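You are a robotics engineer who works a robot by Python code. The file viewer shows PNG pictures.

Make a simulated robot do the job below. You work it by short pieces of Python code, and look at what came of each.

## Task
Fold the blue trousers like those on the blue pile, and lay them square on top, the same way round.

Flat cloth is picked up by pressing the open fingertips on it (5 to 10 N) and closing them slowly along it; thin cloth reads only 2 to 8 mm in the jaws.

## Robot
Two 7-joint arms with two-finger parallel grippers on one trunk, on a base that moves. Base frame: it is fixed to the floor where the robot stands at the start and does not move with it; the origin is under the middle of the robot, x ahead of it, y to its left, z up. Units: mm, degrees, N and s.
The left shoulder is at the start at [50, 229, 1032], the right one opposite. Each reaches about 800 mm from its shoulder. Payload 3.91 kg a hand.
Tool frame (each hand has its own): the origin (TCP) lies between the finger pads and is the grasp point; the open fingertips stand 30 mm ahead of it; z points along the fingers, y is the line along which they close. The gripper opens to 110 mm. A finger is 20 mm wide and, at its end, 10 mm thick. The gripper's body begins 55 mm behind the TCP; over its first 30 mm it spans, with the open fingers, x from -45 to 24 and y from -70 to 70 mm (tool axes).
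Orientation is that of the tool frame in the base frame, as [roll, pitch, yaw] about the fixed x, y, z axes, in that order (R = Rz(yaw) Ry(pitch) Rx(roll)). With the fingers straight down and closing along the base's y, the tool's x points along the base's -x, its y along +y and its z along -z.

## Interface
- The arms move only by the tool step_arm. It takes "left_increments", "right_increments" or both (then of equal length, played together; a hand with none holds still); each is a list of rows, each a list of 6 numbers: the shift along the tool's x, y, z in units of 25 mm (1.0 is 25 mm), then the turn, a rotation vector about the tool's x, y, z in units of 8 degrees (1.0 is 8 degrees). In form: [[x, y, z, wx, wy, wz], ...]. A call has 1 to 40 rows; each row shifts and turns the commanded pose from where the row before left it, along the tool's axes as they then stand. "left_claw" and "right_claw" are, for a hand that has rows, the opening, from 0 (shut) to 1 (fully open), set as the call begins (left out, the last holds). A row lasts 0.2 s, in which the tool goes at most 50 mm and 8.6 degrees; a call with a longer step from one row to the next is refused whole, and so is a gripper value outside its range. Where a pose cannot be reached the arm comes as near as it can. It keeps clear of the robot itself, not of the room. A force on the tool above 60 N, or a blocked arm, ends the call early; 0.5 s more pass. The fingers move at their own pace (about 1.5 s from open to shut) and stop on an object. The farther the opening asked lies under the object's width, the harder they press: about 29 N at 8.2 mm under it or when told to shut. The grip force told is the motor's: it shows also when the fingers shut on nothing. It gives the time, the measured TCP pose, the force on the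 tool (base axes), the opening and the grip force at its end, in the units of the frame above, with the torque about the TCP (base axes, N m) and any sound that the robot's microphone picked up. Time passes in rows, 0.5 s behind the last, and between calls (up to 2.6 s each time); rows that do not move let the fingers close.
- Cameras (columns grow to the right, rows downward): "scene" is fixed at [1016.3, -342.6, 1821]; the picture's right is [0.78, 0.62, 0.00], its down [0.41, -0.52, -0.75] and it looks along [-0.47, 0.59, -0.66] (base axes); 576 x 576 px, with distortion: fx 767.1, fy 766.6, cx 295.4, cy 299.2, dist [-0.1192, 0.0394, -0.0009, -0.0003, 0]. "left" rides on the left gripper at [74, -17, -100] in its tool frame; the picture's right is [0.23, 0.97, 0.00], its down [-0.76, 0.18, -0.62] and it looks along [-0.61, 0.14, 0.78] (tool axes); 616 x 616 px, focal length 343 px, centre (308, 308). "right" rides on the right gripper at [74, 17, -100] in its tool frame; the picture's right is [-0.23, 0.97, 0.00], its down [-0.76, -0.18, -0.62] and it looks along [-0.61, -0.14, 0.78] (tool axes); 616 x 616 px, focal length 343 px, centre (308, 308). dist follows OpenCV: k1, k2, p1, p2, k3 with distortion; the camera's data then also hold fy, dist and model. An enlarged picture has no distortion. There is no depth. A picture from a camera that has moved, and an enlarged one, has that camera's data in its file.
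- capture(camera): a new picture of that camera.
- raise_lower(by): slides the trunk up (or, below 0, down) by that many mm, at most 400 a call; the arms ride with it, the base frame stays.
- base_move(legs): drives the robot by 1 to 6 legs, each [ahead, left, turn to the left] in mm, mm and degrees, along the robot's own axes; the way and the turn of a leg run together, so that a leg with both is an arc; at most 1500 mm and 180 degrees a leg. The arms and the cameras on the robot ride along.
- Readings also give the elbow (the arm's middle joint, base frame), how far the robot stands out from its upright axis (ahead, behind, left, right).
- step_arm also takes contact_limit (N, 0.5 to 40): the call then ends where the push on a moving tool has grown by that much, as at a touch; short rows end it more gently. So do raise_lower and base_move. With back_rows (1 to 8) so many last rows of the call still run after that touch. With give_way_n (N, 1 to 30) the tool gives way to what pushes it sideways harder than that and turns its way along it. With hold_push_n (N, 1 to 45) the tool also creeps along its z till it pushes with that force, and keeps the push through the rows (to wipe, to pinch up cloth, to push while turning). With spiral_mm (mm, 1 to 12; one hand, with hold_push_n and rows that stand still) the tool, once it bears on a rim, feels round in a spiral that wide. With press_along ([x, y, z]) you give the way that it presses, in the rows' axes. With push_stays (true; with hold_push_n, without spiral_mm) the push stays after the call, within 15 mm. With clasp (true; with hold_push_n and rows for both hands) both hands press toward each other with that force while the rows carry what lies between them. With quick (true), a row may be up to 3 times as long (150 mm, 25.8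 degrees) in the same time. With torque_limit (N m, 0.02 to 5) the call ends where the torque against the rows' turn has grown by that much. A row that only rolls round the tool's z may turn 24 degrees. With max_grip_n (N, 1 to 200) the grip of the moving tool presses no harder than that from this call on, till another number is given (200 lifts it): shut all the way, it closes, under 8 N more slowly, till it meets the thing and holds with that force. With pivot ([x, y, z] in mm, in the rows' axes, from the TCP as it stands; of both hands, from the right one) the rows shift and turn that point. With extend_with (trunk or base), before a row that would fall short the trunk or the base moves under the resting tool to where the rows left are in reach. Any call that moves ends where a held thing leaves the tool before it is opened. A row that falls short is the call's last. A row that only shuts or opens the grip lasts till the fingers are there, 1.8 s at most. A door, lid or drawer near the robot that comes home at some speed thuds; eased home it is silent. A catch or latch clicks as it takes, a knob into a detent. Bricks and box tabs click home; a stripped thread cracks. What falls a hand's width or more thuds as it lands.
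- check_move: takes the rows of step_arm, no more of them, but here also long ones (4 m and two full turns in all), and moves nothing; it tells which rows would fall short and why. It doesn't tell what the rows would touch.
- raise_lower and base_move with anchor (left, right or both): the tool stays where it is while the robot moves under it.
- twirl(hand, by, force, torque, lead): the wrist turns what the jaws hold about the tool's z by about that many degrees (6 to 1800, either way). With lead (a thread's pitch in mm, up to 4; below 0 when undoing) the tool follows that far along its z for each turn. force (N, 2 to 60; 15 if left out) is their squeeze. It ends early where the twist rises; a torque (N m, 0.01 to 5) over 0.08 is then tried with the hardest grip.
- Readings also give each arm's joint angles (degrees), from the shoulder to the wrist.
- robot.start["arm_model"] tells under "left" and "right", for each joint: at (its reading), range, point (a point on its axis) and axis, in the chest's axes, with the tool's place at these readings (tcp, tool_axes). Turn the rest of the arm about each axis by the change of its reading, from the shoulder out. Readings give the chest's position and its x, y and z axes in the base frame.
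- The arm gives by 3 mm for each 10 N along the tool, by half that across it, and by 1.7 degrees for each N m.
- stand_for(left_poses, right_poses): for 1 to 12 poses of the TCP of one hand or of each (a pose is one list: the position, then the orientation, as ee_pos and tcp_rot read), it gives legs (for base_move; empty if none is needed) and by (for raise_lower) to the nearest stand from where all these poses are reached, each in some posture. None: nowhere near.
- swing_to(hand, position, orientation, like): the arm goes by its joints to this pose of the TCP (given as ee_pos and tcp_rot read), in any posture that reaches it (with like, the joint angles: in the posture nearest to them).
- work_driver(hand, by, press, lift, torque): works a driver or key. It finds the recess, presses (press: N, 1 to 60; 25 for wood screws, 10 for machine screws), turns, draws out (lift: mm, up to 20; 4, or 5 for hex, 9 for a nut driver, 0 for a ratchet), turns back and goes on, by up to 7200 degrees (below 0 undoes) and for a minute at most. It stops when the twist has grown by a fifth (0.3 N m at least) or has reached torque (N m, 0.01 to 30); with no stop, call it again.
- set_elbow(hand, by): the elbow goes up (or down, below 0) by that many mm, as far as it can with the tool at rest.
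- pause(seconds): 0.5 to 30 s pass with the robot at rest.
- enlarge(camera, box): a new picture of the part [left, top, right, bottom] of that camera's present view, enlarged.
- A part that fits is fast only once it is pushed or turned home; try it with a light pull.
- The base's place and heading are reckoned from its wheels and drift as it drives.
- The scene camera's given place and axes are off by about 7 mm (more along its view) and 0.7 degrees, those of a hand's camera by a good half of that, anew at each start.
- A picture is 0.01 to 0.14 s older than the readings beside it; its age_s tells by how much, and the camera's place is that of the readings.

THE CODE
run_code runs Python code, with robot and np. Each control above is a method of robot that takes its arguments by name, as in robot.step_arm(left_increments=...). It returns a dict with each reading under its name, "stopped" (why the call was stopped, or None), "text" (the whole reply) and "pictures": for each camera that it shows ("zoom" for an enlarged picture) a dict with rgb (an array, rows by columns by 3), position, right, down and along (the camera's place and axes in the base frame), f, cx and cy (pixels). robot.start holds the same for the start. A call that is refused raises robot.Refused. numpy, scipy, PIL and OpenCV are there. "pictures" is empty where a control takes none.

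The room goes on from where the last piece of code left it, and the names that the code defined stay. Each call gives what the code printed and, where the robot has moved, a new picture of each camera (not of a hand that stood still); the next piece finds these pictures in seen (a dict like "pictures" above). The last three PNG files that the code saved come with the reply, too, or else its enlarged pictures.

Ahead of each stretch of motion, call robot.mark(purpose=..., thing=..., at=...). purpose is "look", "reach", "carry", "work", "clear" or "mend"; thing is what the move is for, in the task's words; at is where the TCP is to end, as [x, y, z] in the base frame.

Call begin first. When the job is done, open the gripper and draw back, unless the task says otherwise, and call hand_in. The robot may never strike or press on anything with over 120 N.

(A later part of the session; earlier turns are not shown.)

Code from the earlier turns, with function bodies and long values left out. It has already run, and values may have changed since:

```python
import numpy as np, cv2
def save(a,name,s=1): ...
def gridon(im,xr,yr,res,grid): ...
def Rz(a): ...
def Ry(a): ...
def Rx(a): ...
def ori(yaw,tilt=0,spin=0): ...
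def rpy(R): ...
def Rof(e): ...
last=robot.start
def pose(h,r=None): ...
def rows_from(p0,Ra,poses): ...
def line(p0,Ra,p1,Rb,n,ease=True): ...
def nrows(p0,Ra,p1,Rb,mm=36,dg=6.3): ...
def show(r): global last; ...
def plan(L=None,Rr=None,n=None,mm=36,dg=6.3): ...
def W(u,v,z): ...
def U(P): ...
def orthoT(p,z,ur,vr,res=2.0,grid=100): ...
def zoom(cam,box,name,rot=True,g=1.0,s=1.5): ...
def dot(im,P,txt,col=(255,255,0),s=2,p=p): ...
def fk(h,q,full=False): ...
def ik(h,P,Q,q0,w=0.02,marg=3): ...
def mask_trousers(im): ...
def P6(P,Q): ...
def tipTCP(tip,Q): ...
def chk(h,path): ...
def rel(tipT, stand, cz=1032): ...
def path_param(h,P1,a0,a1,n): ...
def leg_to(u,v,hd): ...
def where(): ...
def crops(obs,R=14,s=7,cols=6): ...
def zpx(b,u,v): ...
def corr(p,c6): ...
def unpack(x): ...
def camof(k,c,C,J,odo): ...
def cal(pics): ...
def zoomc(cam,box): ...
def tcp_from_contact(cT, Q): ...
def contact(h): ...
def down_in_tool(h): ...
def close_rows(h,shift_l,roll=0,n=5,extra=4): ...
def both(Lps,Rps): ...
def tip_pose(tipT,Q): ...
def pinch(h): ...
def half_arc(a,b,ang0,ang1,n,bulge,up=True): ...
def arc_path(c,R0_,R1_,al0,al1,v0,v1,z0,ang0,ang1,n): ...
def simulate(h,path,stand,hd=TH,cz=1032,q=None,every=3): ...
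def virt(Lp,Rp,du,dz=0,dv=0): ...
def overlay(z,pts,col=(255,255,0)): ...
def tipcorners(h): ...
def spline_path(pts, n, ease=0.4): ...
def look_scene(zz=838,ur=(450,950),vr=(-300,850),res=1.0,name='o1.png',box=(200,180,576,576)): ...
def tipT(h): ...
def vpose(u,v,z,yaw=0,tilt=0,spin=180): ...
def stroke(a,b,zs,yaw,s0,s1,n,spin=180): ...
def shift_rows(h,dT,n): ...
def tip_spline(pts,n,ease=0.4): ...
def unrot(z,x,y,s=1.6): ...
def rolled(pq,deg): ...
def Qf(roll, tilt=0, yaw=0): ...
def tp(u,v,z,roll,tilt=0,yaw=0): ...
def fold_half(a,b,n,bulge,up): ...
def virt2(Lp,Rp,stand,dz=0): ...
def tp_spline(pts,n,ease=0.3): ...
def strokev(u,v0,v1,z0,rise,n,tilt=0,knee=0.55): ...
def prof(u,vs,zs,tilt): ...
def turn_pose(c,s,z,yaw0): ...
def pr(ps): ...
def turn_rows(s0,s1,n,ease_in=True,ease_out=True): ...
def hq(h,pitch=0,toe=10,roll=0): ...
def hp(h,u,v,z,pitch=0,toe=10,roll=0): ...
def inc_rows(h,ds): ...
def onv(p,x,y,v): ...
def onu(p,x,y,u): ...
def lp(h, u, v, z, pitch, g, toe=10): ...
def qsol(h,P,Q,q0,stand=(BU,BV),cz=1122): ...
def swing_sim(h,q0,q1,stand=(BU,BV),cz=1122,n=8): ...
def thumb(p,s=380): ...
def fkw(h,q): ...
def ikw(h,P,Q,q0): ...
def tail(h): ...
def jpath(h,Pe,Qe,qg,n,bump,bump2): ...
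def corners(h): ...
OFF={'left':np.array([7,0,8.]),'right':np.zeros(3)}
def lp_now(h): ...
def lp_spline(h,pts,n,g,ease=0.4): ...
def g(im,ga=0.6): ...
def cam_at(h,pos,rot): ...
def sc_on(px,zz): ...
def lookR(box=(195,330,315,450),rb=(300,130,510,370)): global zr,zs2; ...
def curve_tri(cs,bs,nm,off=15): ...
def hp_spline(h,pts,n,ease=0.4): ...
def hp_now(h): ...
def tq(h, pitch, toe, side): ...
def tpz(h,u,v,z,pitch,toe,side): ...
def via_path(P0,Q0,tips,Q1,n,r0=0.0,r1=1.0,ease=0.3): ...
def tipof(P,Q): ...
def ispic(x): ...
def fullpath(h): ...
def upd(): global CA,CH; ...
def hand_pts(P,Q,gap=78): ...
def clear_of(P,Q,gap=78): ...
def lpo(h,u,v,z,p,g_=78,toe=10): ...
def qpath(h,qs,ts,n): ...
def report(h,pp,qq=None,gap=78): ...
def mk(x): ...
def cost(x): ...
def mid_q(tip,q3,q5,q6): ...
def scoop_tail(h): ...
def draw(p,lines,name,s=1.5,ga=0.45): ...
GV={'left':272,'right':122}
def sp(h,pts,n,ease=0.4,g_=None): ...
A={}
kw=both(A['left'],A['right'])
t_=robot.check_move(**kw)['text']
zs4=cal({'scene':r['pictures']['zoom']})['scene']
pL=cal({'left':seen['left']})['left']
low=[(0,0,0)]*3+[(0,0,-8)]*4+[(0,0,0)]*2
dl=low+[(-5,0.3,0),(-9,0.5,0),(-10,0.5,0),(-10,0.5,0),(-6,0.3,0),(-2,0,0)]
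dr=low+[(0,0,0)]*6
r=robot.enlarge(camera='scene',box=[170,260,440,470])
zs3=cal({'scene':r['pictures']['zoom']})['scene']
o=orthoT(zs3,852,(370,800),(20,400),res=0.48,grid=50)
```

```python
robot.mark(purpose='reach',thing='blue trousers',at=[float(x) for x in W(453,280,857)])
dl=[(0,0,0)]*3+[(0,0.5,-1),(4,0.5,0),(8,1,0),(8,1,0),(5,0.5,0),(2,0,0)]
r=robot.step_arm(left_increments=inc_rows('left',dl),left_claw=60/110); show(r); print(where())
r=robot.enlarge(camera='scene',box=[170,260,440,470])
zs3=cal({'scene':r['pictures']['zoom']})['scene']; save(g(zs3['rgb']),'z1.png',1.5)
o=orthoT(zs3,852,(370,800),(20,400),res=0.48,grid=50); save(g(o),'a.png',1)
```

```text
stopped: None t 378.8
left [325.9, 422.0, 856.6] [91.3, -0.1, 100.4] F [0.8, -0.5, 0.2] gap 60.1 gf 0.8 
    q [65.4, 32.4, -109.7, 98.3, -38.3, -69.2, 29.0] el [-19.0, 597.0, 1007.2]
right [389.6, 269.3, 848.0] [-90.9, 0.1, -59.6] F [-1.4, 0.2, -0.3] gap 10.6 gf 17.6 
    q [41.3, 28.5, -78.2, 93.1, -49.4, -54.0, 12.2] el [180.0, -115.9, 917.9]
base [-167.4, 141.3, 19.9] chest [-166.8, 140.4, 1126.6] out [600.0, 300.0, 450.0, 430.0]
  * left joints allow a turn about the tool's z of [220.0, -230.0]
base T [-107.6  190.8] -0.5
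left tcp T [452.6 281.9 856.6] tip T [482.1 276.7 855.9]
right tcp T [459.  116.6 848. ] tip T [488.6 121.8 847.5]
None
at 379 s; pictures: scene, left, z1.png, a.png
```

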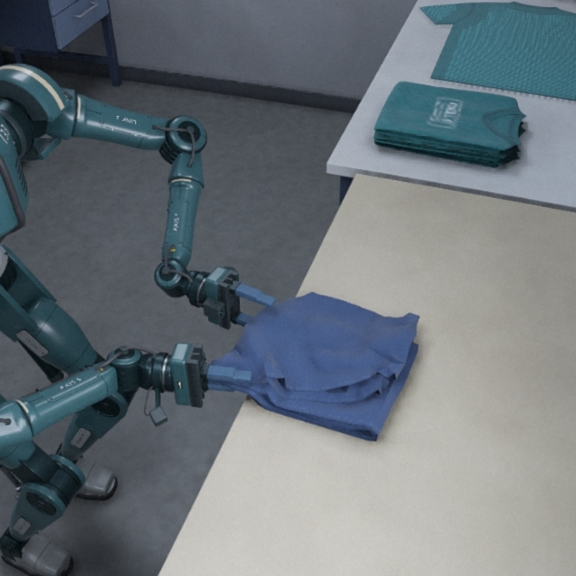

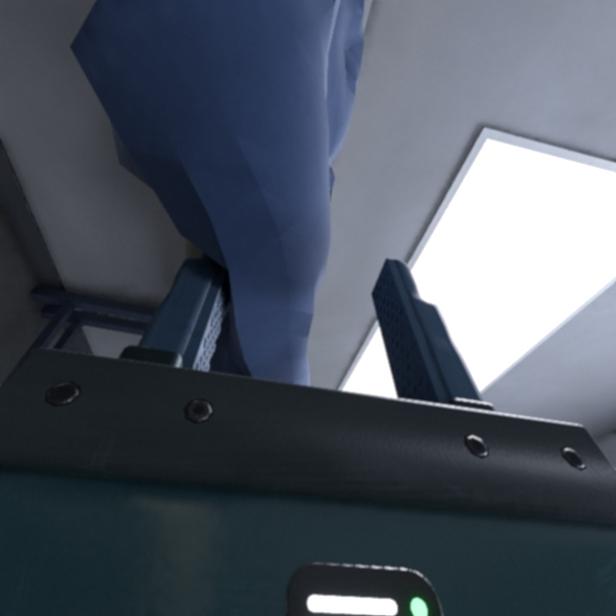

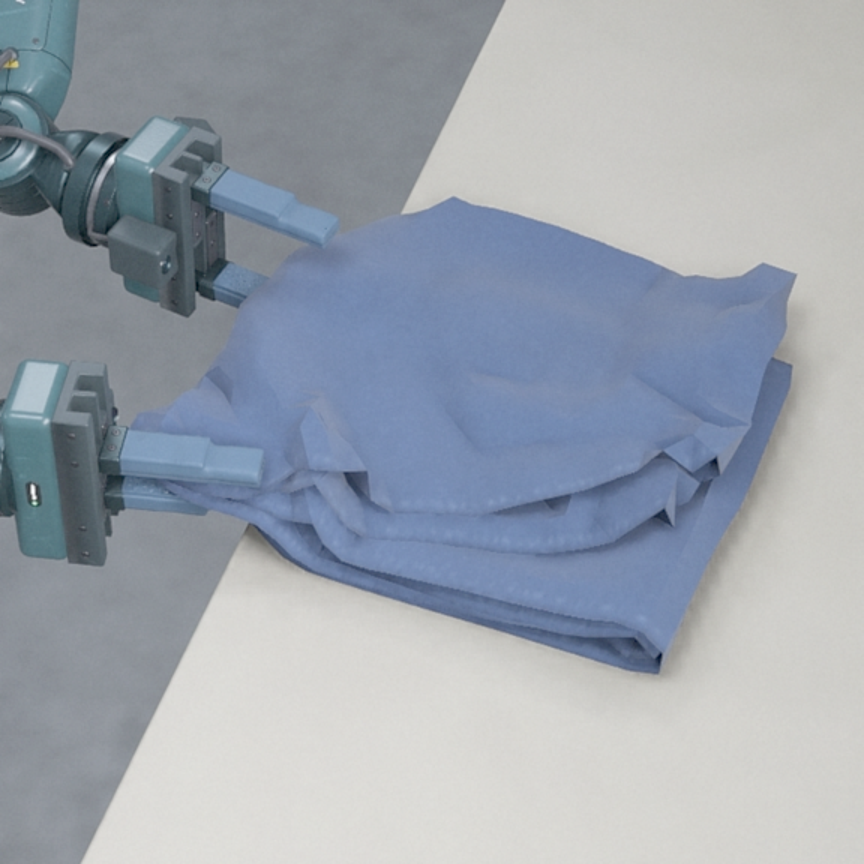

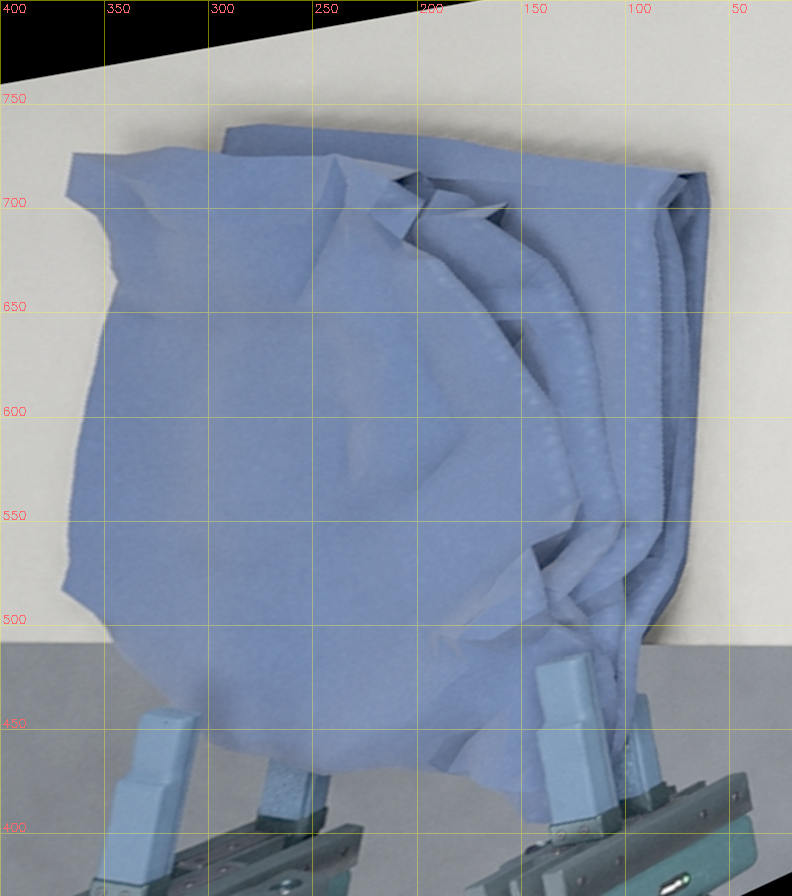

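```python
robot.mark(purpose='mend',thing='blue trousers',at=[float(x) for x in W(395,280,850)])
dl=[(0,0,0)]*2+[(-2,0,-1),(-4,-0.5,-2),(-6,-0.5,-2),(-8,-1,-1),(-10,-1,0),(-10,-1,0),(-9,-0.5,0),(-6,0,0),(-2,0,0)]
dr=[(0,0,0)]*4+[(-1,0,0),(-4,0,-1),(-7,0,-1),(-8,0,-1),(-7,0,0),(-5,0,0),(-2,0,0)]
r=robot.step_arm(left_increments=inc_rows('left',dl),right_increments=inc_rows('right',dr),left_claw=0.0,max_grip_n=19); show(r); print(where())
r=robot.enlarge(camera='scene',box=[160,260,430,470])
zs3=cal({'scene':r['pictures']['zoom']})['scene']; save(g(zs3['rgb']),'z1.png',1.5)
o=orthoT(zs3,852,(340,770),(20,400),res=0.48,grid=50); save(g(o),'a.png',1)
```

```text
stopped: None t 383.7
left [274.9, 398.5, 849.7] [91.2, -0.2, 100.8] F [3.7, 0.2, 0.1] gap 12.7 gf 18.0 
    q [62.4, 33.6, -112.5, 106.9, -40.9, -78.5, 26.2] el [-30.0, 599.9, 996.0]
right [357.8, 257.9, 844.7] [-91.0, 0.1, -59.5] F [-1.6, 0.2, -0.2] gap 10.6 gf 17.6 
    q [37.9, 30.5, -78.8, 99.0, -51.2, -57.6, 10.6] el [168.9, -131.2, 911.1]
base [-167.4, 141.3, 19.9] chest [-166.6, 140.5, 1127.2] out [570.0, 300.0, 450.0, 440.0]
  * left joints allow a turn about the tool's z of [220.0, -210.0]
  * right joints allow a turn about the tool's z of [210.0, -220.0]
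base T [-107.6  190.8] -0.5
left tcp T [396.6 277.7 849.7] tip T [426.1 272.7 849.1]
right tcp T [425.3 117.  844.7] tip T [454.8 122.3 844.2]
None
at 384 s; pictures: scene, right, left, z1.png, a.png
```

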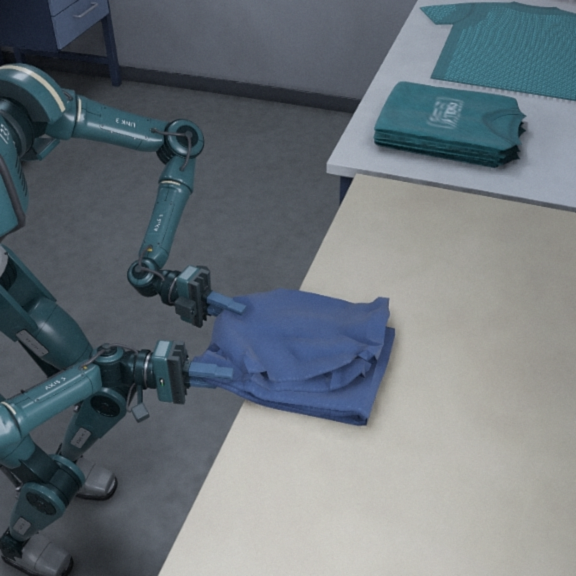

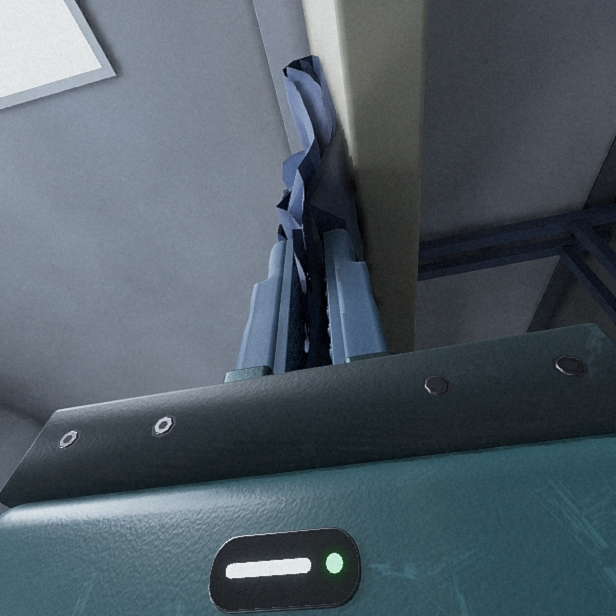

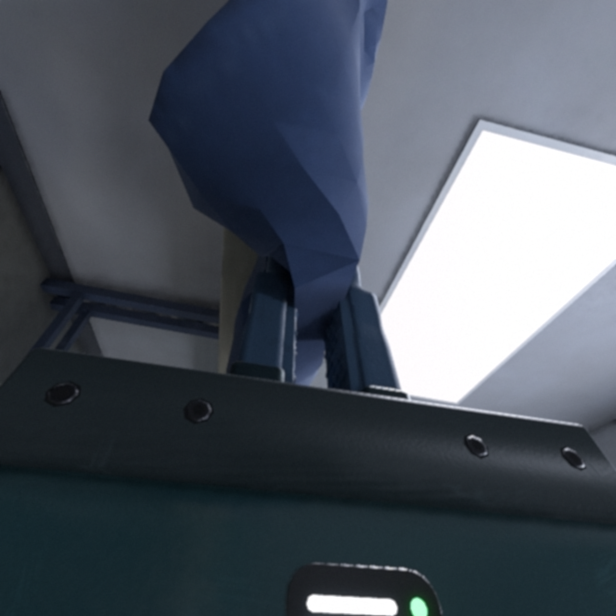

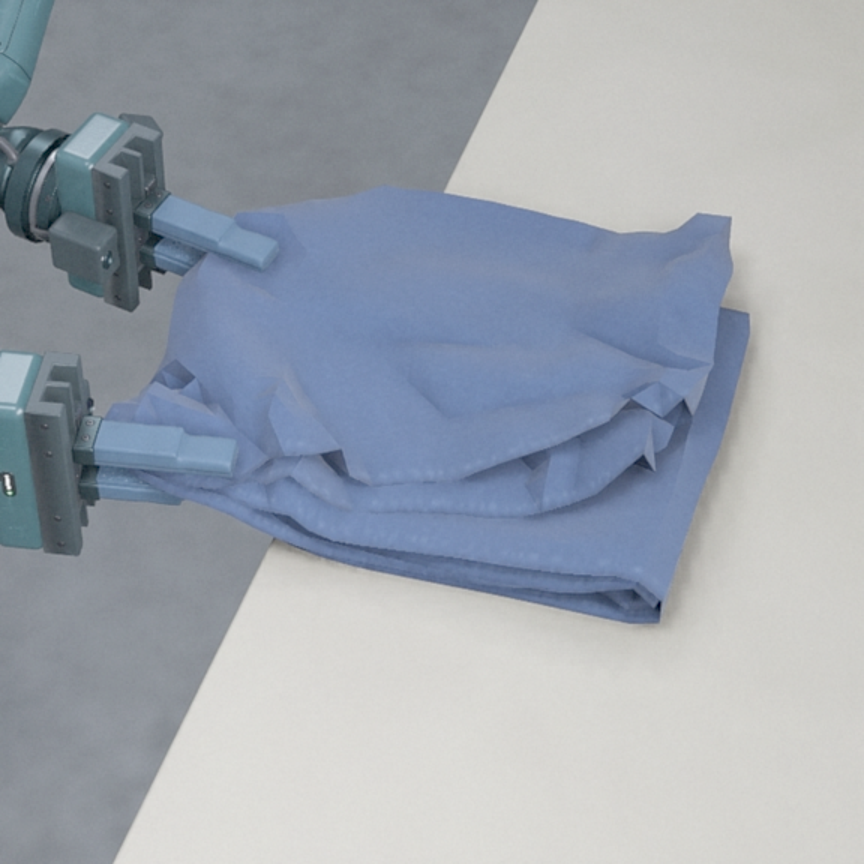

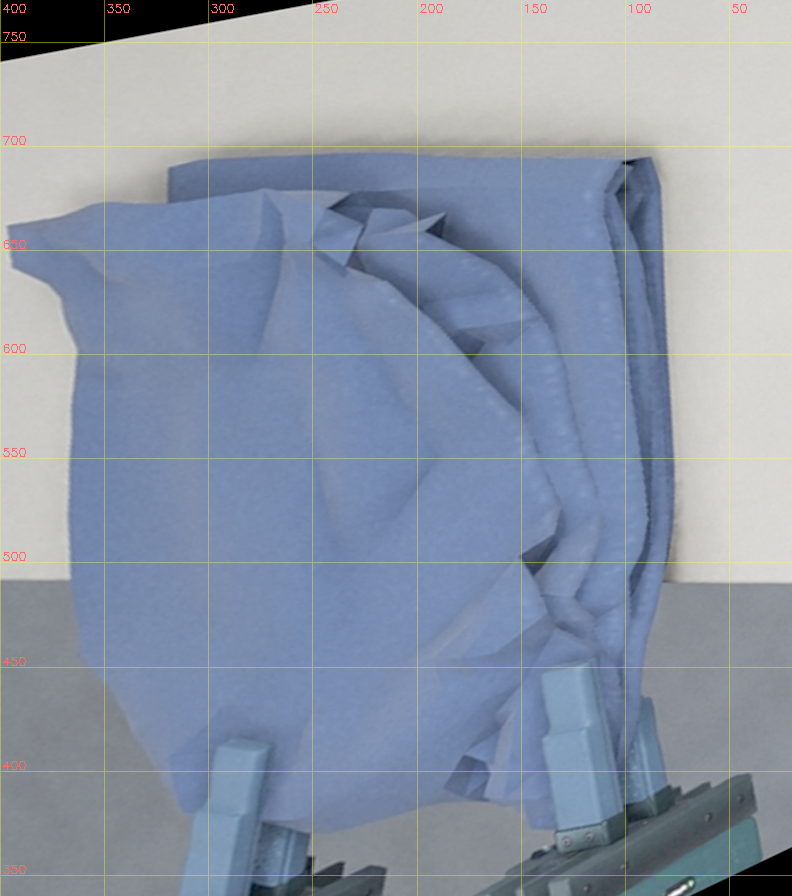

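```python
upd()
G2=90
def spL(pts,n,ease=0.4): return sp('left',pts,n,ease,G2)
print(lp_now('left'))
vv=278
Dn=spL([(418,273,794,1,10),(414,276,770,-11,10),(408,279,740,-25,10),(410,281,716,-33,10)],10)
Up=spL([(410,281,716,-33,10),(440,280,722,-36,10),(466,vv,748,-40,10),(471,vv,775,-40,10),(468,vv,792,-38,10)],10)
for P,Q in Dn[::3]+Up[::3]:
    r_=ikw('left',P,Q,np.array(last['left_joint angles'])); print(np.round(tipof(P,Q)),np.round(r_[0]),round(r_[1],1))
PL,QL=pose('left')
print(robot.check_move(left_increments=rows_from(PL,QL,Dn+Up))['text'][:800])
```

```text
(array([426. , 272.7, 842.7]), np.float64(1.1999926881202023))
[423. 274. 844.] [  61.   33. -114.  105.  -45.  -80.   29.] 0.0
[411. 278. 820.] [  55.   28. -117.   93.  -59.  -87.   38.] 0.0
[396. 282. 790.] [  49.   20. -121.   74.  -68.  -98.   49.] 0.0
[393. 285. 763.] [  44.   12. -124.   54.  -69. -104.   59.] 0.0
[401. 285. 763.] [  44.   11. -124.   51.  -68. -103.   61.] 0.0
[430. 284. 773.] [  43.    6. -124.   38.  -66. -102.   68.] 0.0
[448. 283. 806.] [  48.    8. -123.   43.  -67. -102.   65.] 0.0
[448. 283. 837.] [  53.   14. -121.   59.  -69. -101.   57.] 0.0
every row is in reach
at 384 s; pictures: scene
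```

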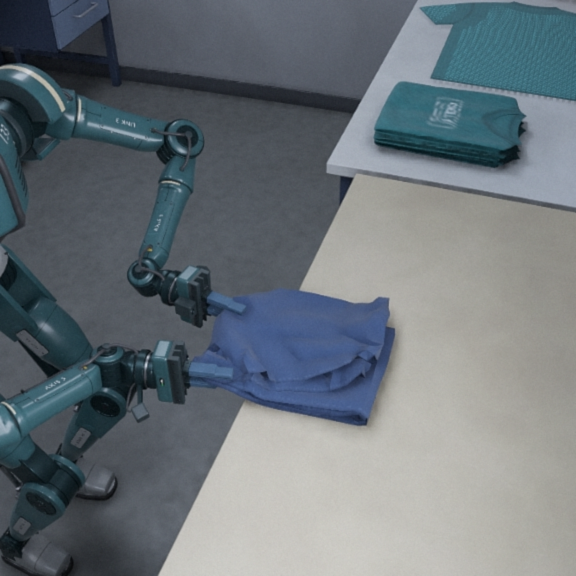

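```python
robot.mark(purpose='mend',thing='blue trousers',at=[float(x) for x in Dn[-1][0]])
r=robot.step_arm(left_increments=rows_from(PL,QL,[(PL,QL)]*2+Dn),left_claw=G2/110); show(r); print(where())
r=robot.enlarge(camera='scene',box=[160,260,430,470])
zs3=cal({'scene':r['pictures']['zoom']})['scene']; save(g(zs3['rgb']),'z1.png',1.5)
pL=cal({'left':seen['left']})['left']
vs=np.arange(100,400,10)
o=OFF['left']
L=[([(482+o[0],v,821+o[2]) for v in vs],(255,0,0)),([(482+o[0],v,794+o[2]) for v in vs],(255,255,0)),([(u+o[0],278,z+o[2]) for u in range(400,481,20) for z in range(720,841,20)],(0,255,0))]
draw(pL,L,'b.png')
```

```text
stopped: None t 387.5
left [243.0, 399.6, 747.8] [56.8, 0.2, 100.0] F [1.6, -0.3, 0.8] gap 89.8 gf 0.1 
    q [40.8, 13.9, -117.0, 54.4, -75.7, -101.0, 58.2] el [-36.0, 491.9, 889.9]
right [358.0, 258.1, 845.5] [-91.0, 0.1, -59.6] F [-0.7, 0.5, -0.1] gap 10.6 gf 17.6 
    q [38.0, 30.5, -78.7, 99.1, -51.0, -57.7, 10.4] el [168.9, -131.2, 911.1]
base [-167.4, 141.3, 19.9] chest [-166.7, 140.5, 1126.9] out [570.0, 300.0, 360.0, 440.0]
  * left joints allow a turn about the tool's z of [230.0, -110.0]
base T [-107.6  190.8] -0.5
left tcp T [367.  289.8 747.8] tip T [391.7 285.4 764.2]
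right tcp T [425.5 117.1 845.5] tip T [455.1 122.3 845. ]
None
at 388 s; pictures: scene, left, z1.png, b.png
```

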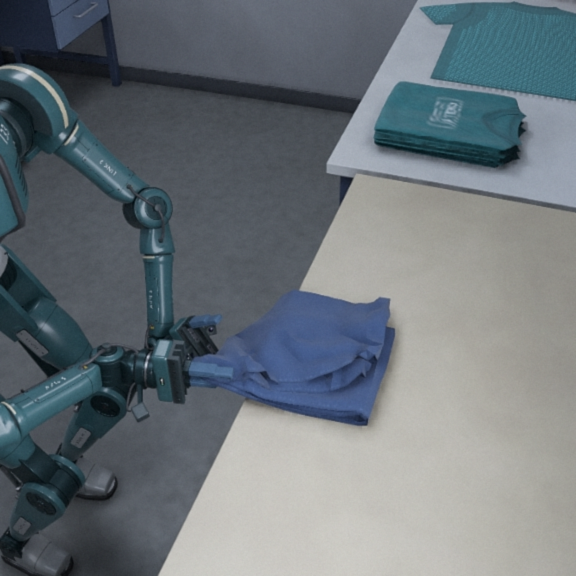

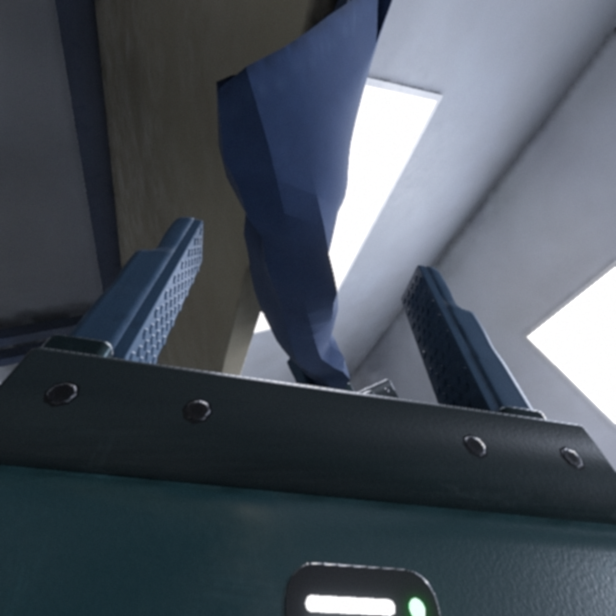

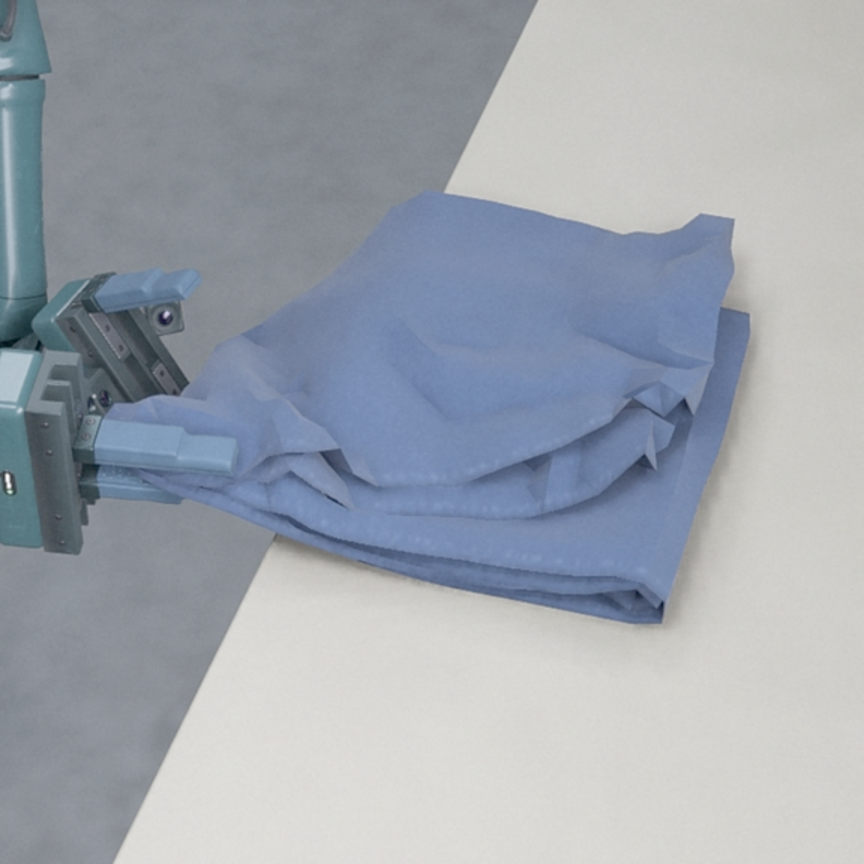

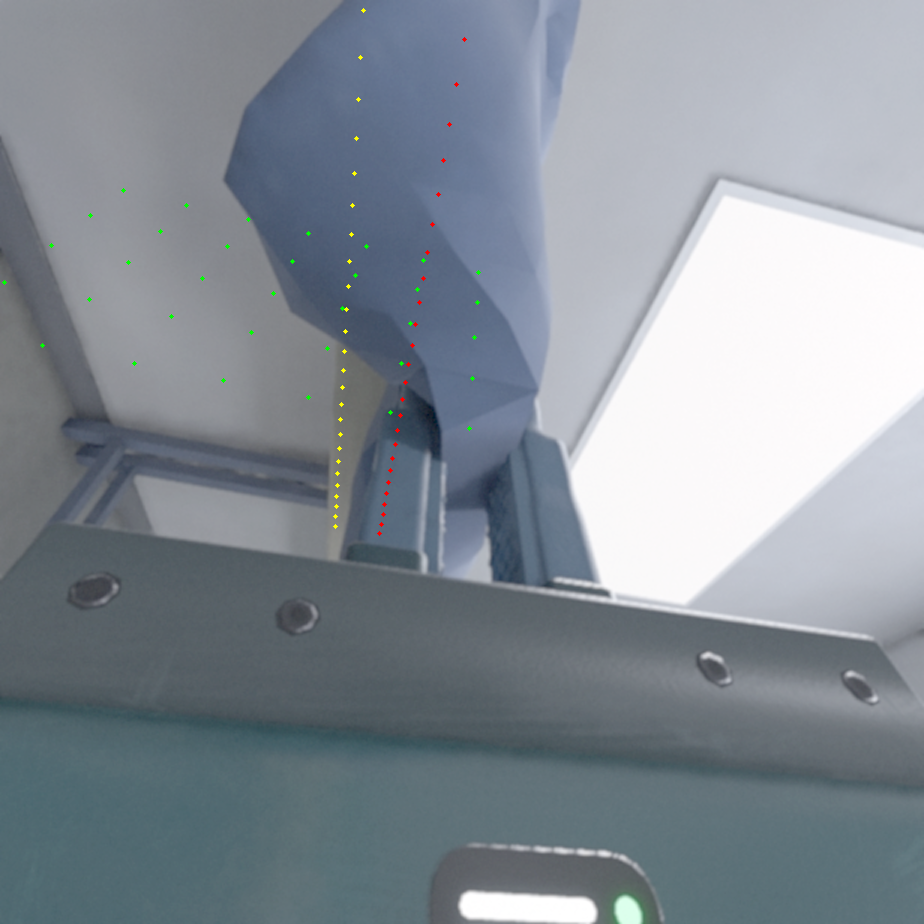

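```python
pL=cal({'left':seen['left']})['left']
L=[([(482+o[0],v,821+o[2]) for v in vs],(255,0,0)),([(482+o[0],v,794+o[2]) for v in vs],(255,255,0)),([(u+o[0],278,z+o[2]) for u in range(400,481,20) for z in range(720,841,20)],(0,255,0))]
draw(pL,L,'b.png')
print(U(np.array(pL['position'])))
for px in [(218,82),(222,160),(245,215),(250,262),(262,310),(290,360),(243,70),(283,215),(300,265),(318,195),(347,190),(330,250),(337,310),(350,380),(355,0)]:
    print(px,[np.round(onu(pL,px[0],px[1],uu+o[0])-o) for uu in (400,430,460)])
r=robot.capture(camera='right'); pR=cal(r['pictures'])['right']; save(g(pR['rgb'],0.45),'a.png',1.3)
```

```text
[311.  375.1 679.2]
(218, 82) [array([400., 343., 711.]), array([430., 333., 724.]), array([460., 323., 737.])]
(222, 160) [array([400., 322., 716.]), array([430., 305., 730.]), array([460., 288., 744.])]
(245, 215) [array([400., 300., 728.]), array([430., 277., 746.]), array([460., 254., 764.])]
(250, 262) [array([400., 275., 736.]), array([430., 244., 756.]), array([460., 213., 777.])]
(262, 310) [array([400., 237., 751.]), array([430., 194., 776.]), array([460., 151., 802.])]
(290, 360) [array([400., 165., 793.]), array([430.,  99., 832.]), array([460.,  33., 870.])]
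(243, 70) [array([400., 347., 718.]), array([430., 338., 733.]), array([460., 329., 748.])]
(283, 215) [array([400., 299., 745.]), array([430., 276., 768.]), array([460., 252., 792.])]
(300, 265) [array([400., 268., 765.]), array([430., 235., 794.]), array([460., 201., 824.])]
(318, 195) [array([400., 308., 759.]), array([430., 287., 787.]), array([460., 267., 814.])]
(347, 190) [array([400., 310., 773.]), array([430., 290., 806.]), array([460., 270., 838.])]
(330, 250) [array([400., 276., 780.]), array([430., 245., 815.]), array([460., 214., 849.])]
(337, 310) [array([400., 217., 814.]), array([430., 168., 859.]), array([460., 119., 904.])]
(350, 380) [array([400.,  59., 911.]), array([430., -39., 987.]), array([ 460., -138., 1062.])]
(355, 0) [array([400., 368., 746.]), array([430., 366., 770.]), array([460., 363., 793.])]
at 388 s; pictures: b.png, a.png
```

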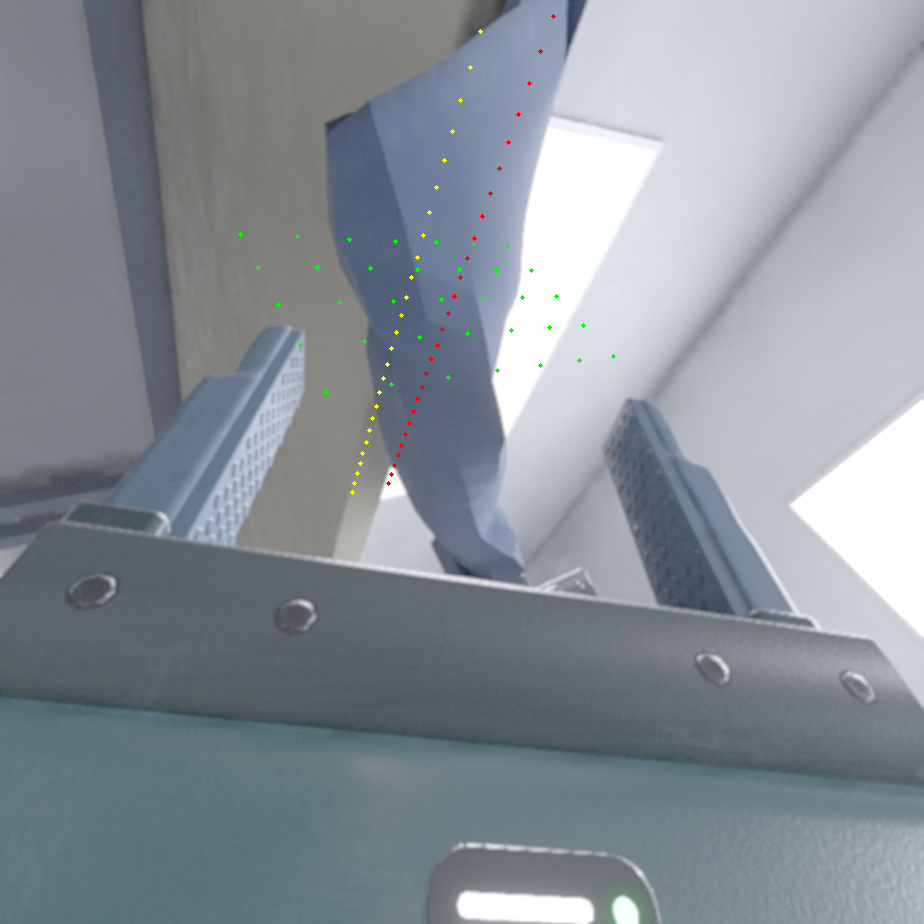

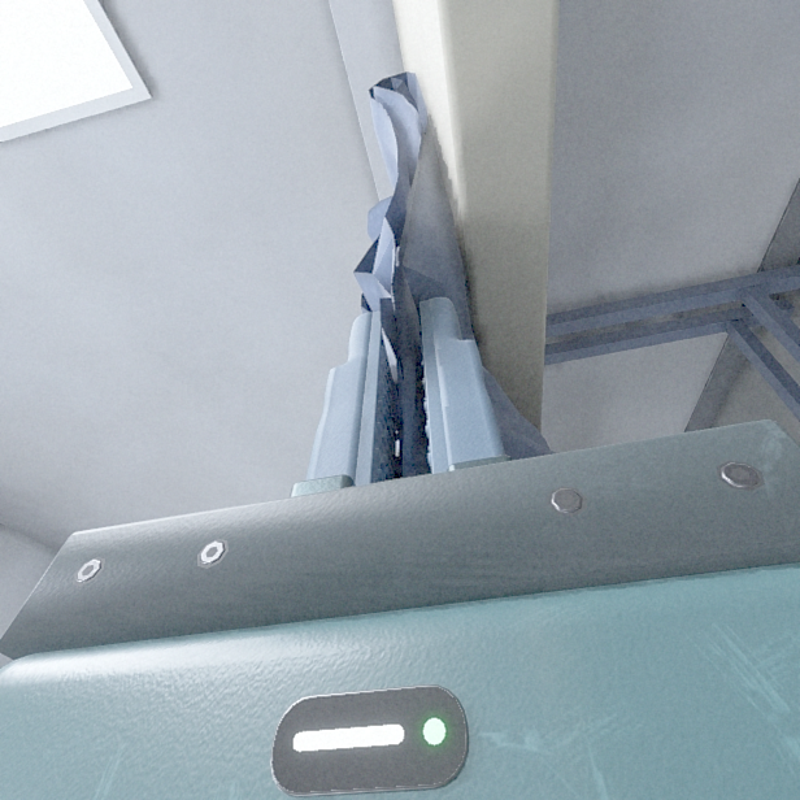

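```python
upd(); PL,QL=pose('left')
Up1=spL([(410,281,716,-33,10),(436,281,728,-38,10),(463,280,754,-40,10),(485,279,775,-40,10)],8,ease=0.5)
Up2=spL([(485,279,775,-40,10),(472,279,797,-39,10),(462,279,812,-27,10),(457,279,824,-12,10),(455,279,835,0,10)],11,ease=0.4)
rows=rows_from(PL,QL,Up1+Up2); t_=robot.check_move(left_increments=rows)['text']; print(t_[:500])
if t_.startswith('every row'):
    robot.mark(purpose='reach',thing='blue trousers',at=[float(x) for x in Up2[-1][0]])
    r=robot.step_arm(left_increments=rows); show(r); print(where())
    r=robot.enlarge(camera='scene',box=[160,260,430,470])
    zs3=cal({'scene':r['pictures']['zoom']})['scene']; save(g(zs3['rgb']),'z1.png',1.5)
    o_=orthoT(zs3,852,(340,770),(20,400),res=0.48,grid=50); save(g(o_),'a.png',1)
```

```text
every row is in reach
stopped: None t 391.8
left [307.3, 416.7, 888.6] [89.9, 0.1, 100.7] F [1.8, 0.0, -0.7] gap 89.9 gf 0.8 
    q [67.6, 35.2, -109.7, 106.3, -37.1, -73.4, 25.4] el [-26.2, 609.0, 1020.0]
right [358.0, 257.9, 845.4] [-91.0, 0.1, -59.6] F [-1.1, -0.3, 0.2] gap 10.6 gf 17.8 
    q [38.0, 30.6, -78.7, 99.2, -51.0, -57.7, 10.4] el [168.9, -131.2, 911.1]
base [-167.4, 141.3, 19.9] chest [-166.7, 140.4, 1127.0] out [570.0, 300.0, 460.0, 440.0]
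  * left joints allow a turn about the tool's z of [220.0, -230.0]
base T [-107.6  190.8] -0.5
left tcp T [433.3 283.4 888.6] tip T [462.8 278.4 888.7]
right tcp T [425.4 116.9 845.4] tip T [455.  122.1 844.9]
None
at 392 s; pictures: scene, left, z1.png, a.png
```

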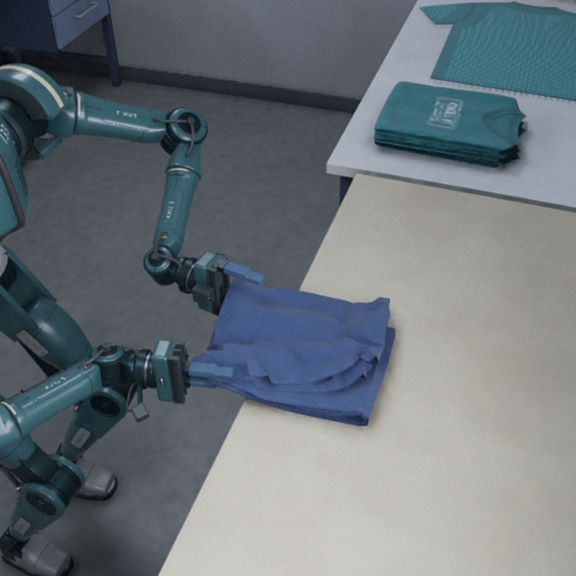

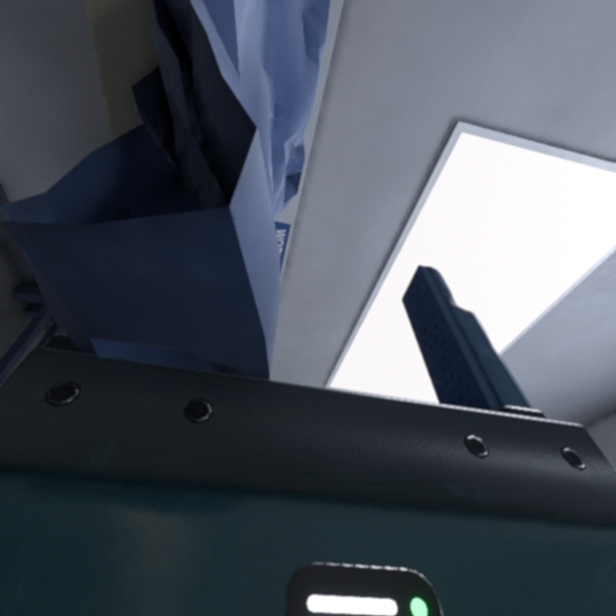

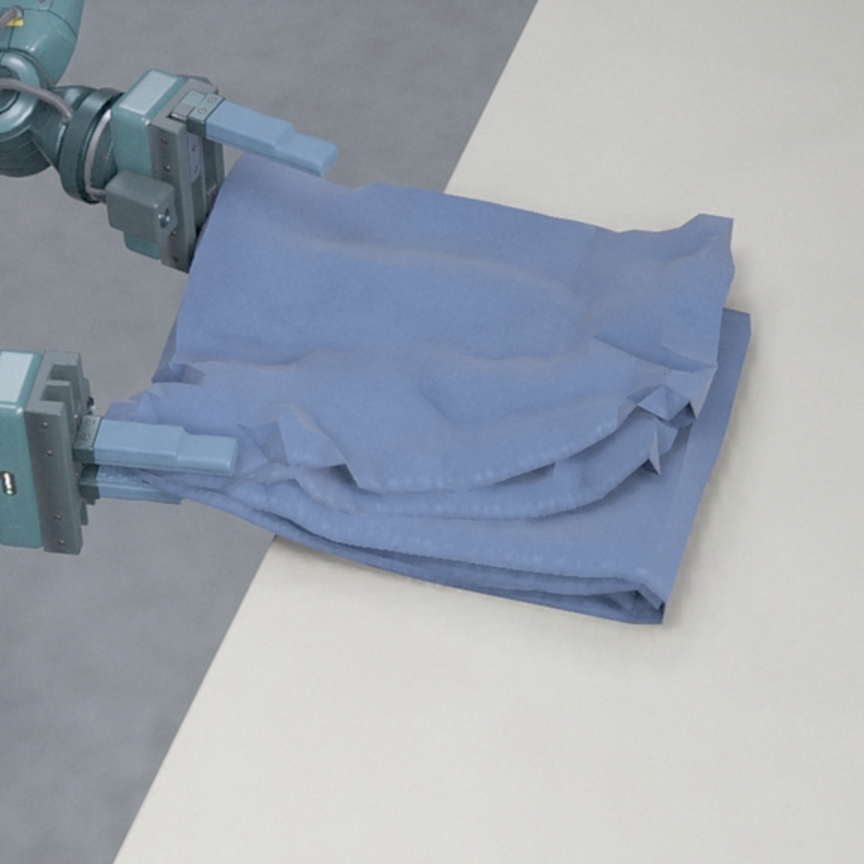

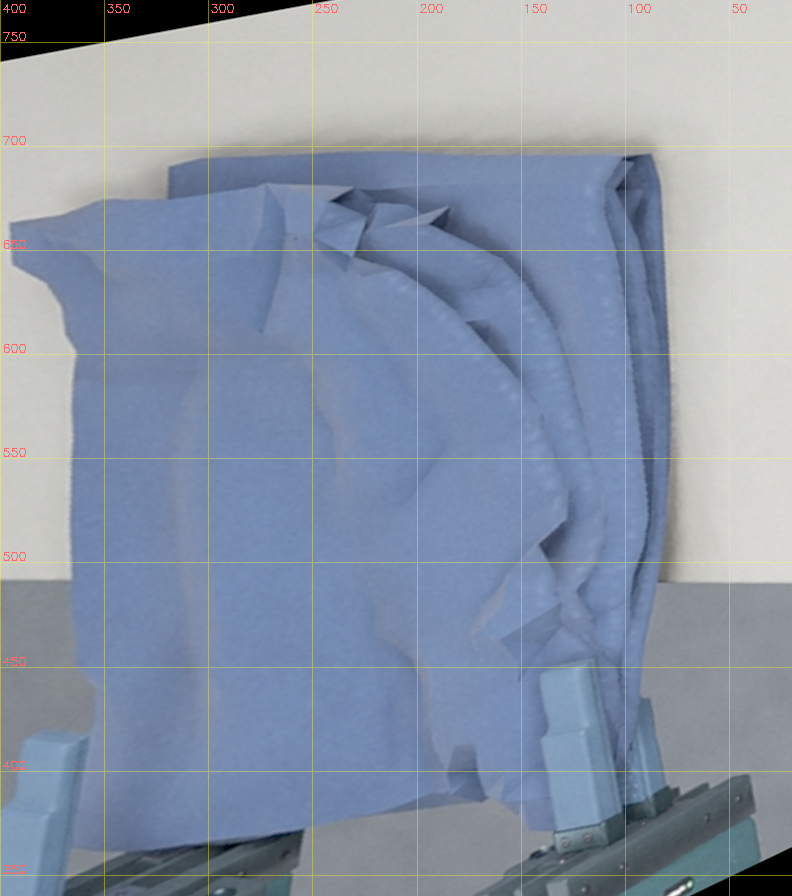

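```python
dl=[(0,0,0)]*3+[(0,0,-7)]*5+[(0,0,0)]*3
r=robot.step_arm(left_increments=inc_rows('left',dl),left_claw=0.0,max_grip_n=19); show(r); print(where())
r=robot.enlarge(camera='scene',box=[160,260,430,470])
zs3=cal({'scene':r['pictures']['zoom']})['scene']; save(g(zs3['rgb']),'z1.png',1.5)
o_=orthoT(zs3,852,(340,770),(20,400),res=0.48,grid=50); save(g(o_),'a.png',1)
```

```text
stopped: None t 397.1
left [306.7, 416.8, 853.9] [90.3, 0.1, 100.4] F [0.9, -0.1, 0.7] gap 11.3 gf 16.6 
    q [64.5, 33.3, -111.3, 101.3, -40.4, -72.8, 29.3] el [-25.0, 599.9, 1004.0]
right [358.0, 258.0, 845.5] [-91.0, 0.1, -59.6] F [-0.7, 0.0, 0.0] gap 10.6 gf 17.8 
    q [38.0, 30.6, -78.7, 99.2, -50.9, -57.7, 10.4] el [168.9, -131.2, 911.1]
base [-167.4, 141.3, 19.9] chest [-167.0, 140.5, 1126.5] out [570.0, 300.0, 450.0, 440.0]
  * left joints allow a turn about the tool's z of [220.0, -220.0]
base T [-107.6  190.8] -0.5
left tcp T [432.7 283.8 853.9] tip T [462.3 278.5 853.7]
right tcp T [425.5 117.  845.5] tip T [455.  122.2 845. ]
None
at 397 s; pictures: scene, left, z1.png, a.png
```

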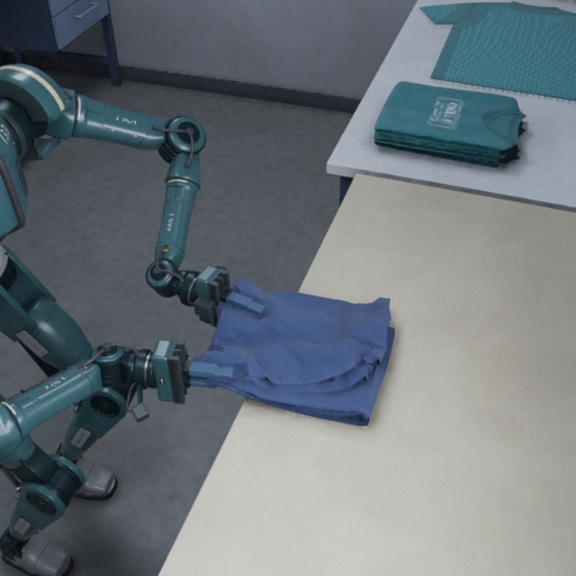

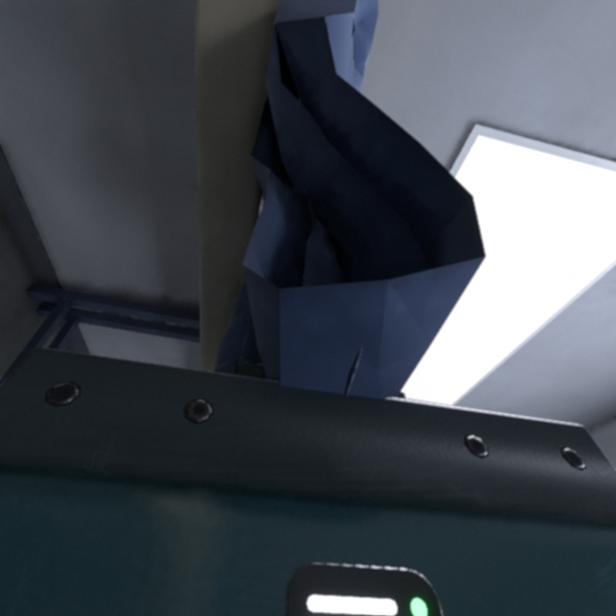

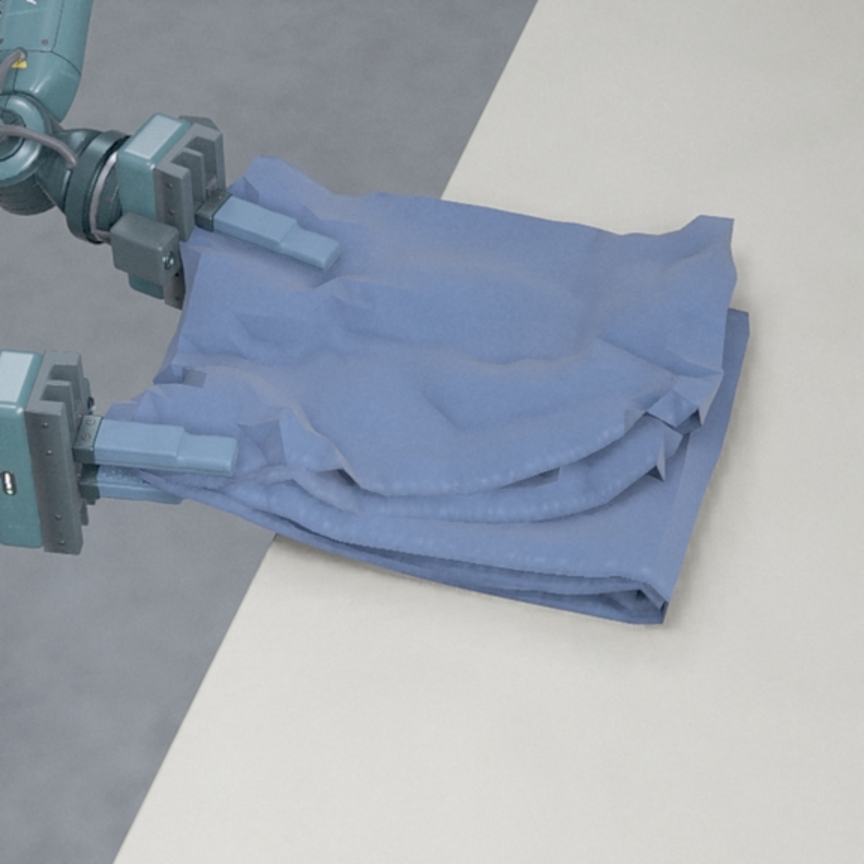

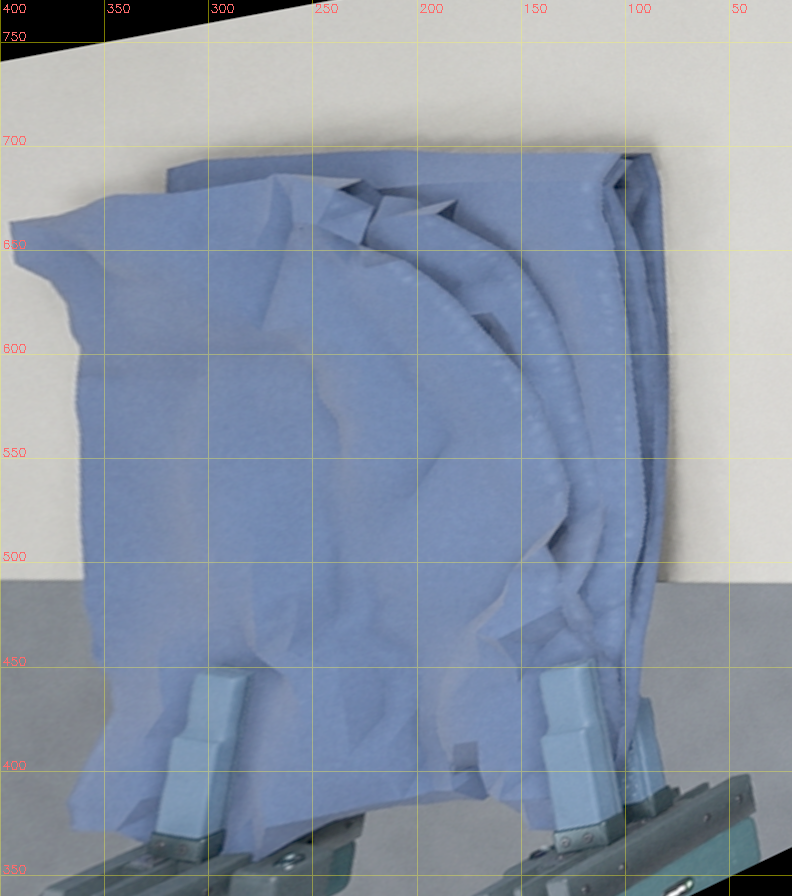

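```python
upd()
def hs(h,pts,n,ease=0.4):
    o=OFF[h]
    return hp_spline(h,[(u+o[0],v,z+o[2],p,t) for (u,v,z,p,t) in pts],n,ease)
print(hp_now('left'),hp_now('right'))
HL=hs('left',[(455.3,278.5,844.2,0.4,10),(468,280,880,4,10),(500,282,960,10,10),(532,283,1070,16,10),(545,283,1200,22,10)],18,0.6)
HR=hs('right',[(455,122.2,845,1,10),(468,122,880,4,10),(500,122,960,10,10),(532,122,1070,16,10),(545,122,1200,22,10)],18,0.6)
kw=both(HL,HR); print(np.round(np.array(kw['left_increments'])[:2],2)); t_=robot.check_move(**kw)['text']; print(t_[:500])
if t_.startswith('every row'):
    robot.mark(purpose='carry',thing='blue trousers',at=[float(x) for x in HR[-1][0]])
    r=robot.step_arm(**kw); show(r); print(where())
    r=robot.enlarge(camera='scene',box=[190,150,440,420])
    zs3=cal({'scene':r['pictures']['zoom']})['scene']; save(g(zs3['rgb']),'z1.png',1.6)
```

```text
(np.float64(462.2929954998394), np.float64(278.5424423971331), np.float64(853.7429213243021), np.float64(0.2999995430823185), np.float64(10.000000000000002)) (np.float64(455.018114627125), np.float64(122.2395121765927), np.float64(844.9764286043272), np.float64(0.9999984772225794), np.float64(9.99999999999999))
[[ 0.   0.4  0.1  0.1  0.   0. ]
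 [ 0.1  0.6  0.2  0.2 -0.   0. ]]
every row is in reach
stopped: None t 401.2
left [391.3, 452.3, 1220.5] [111.9, 0.0, 100.5] F [1.4, -0.6, -2.6] gap 11.3 gf 16.1 
    q [115.0, 33.1, -94.1, 93.1, 53.5, -58.8, -25.3] el [-17.9, 600.1, 1241.0]
right [444.6, 291.2, 1211.5] [-112.0, -0.2, -59.8] F [-0.6, 0.5, -1.2] gap 10.6 gf 18.4 
    q [88.9, 22.8, -59.5, 92.4, 35.6, -77.1, -40.6] el [269.0, -56.8, 1132.0]
base [-167.4, 141.3, 19.9] chest [-166.5, 141.0, 1127.8] out [670.0, 300.0, 440.0, 410.0]
  * left joints allow a turn about the tool's z of [170.0, -270.0]
  * right joints allow a turn about the tool's z of [230.0, -180.0]
base T [-107.6  190.8] -0.5
left tcp T [ 524.4  287.5 1220.5] tip T [ 551.8  282.8 1209.3]
right tcp T [ 518.2  118.  1211.5] tip T [ 545.6  122.7 1200.3]
None
at 401 s; pictures: scene, right, left, z1.png
```

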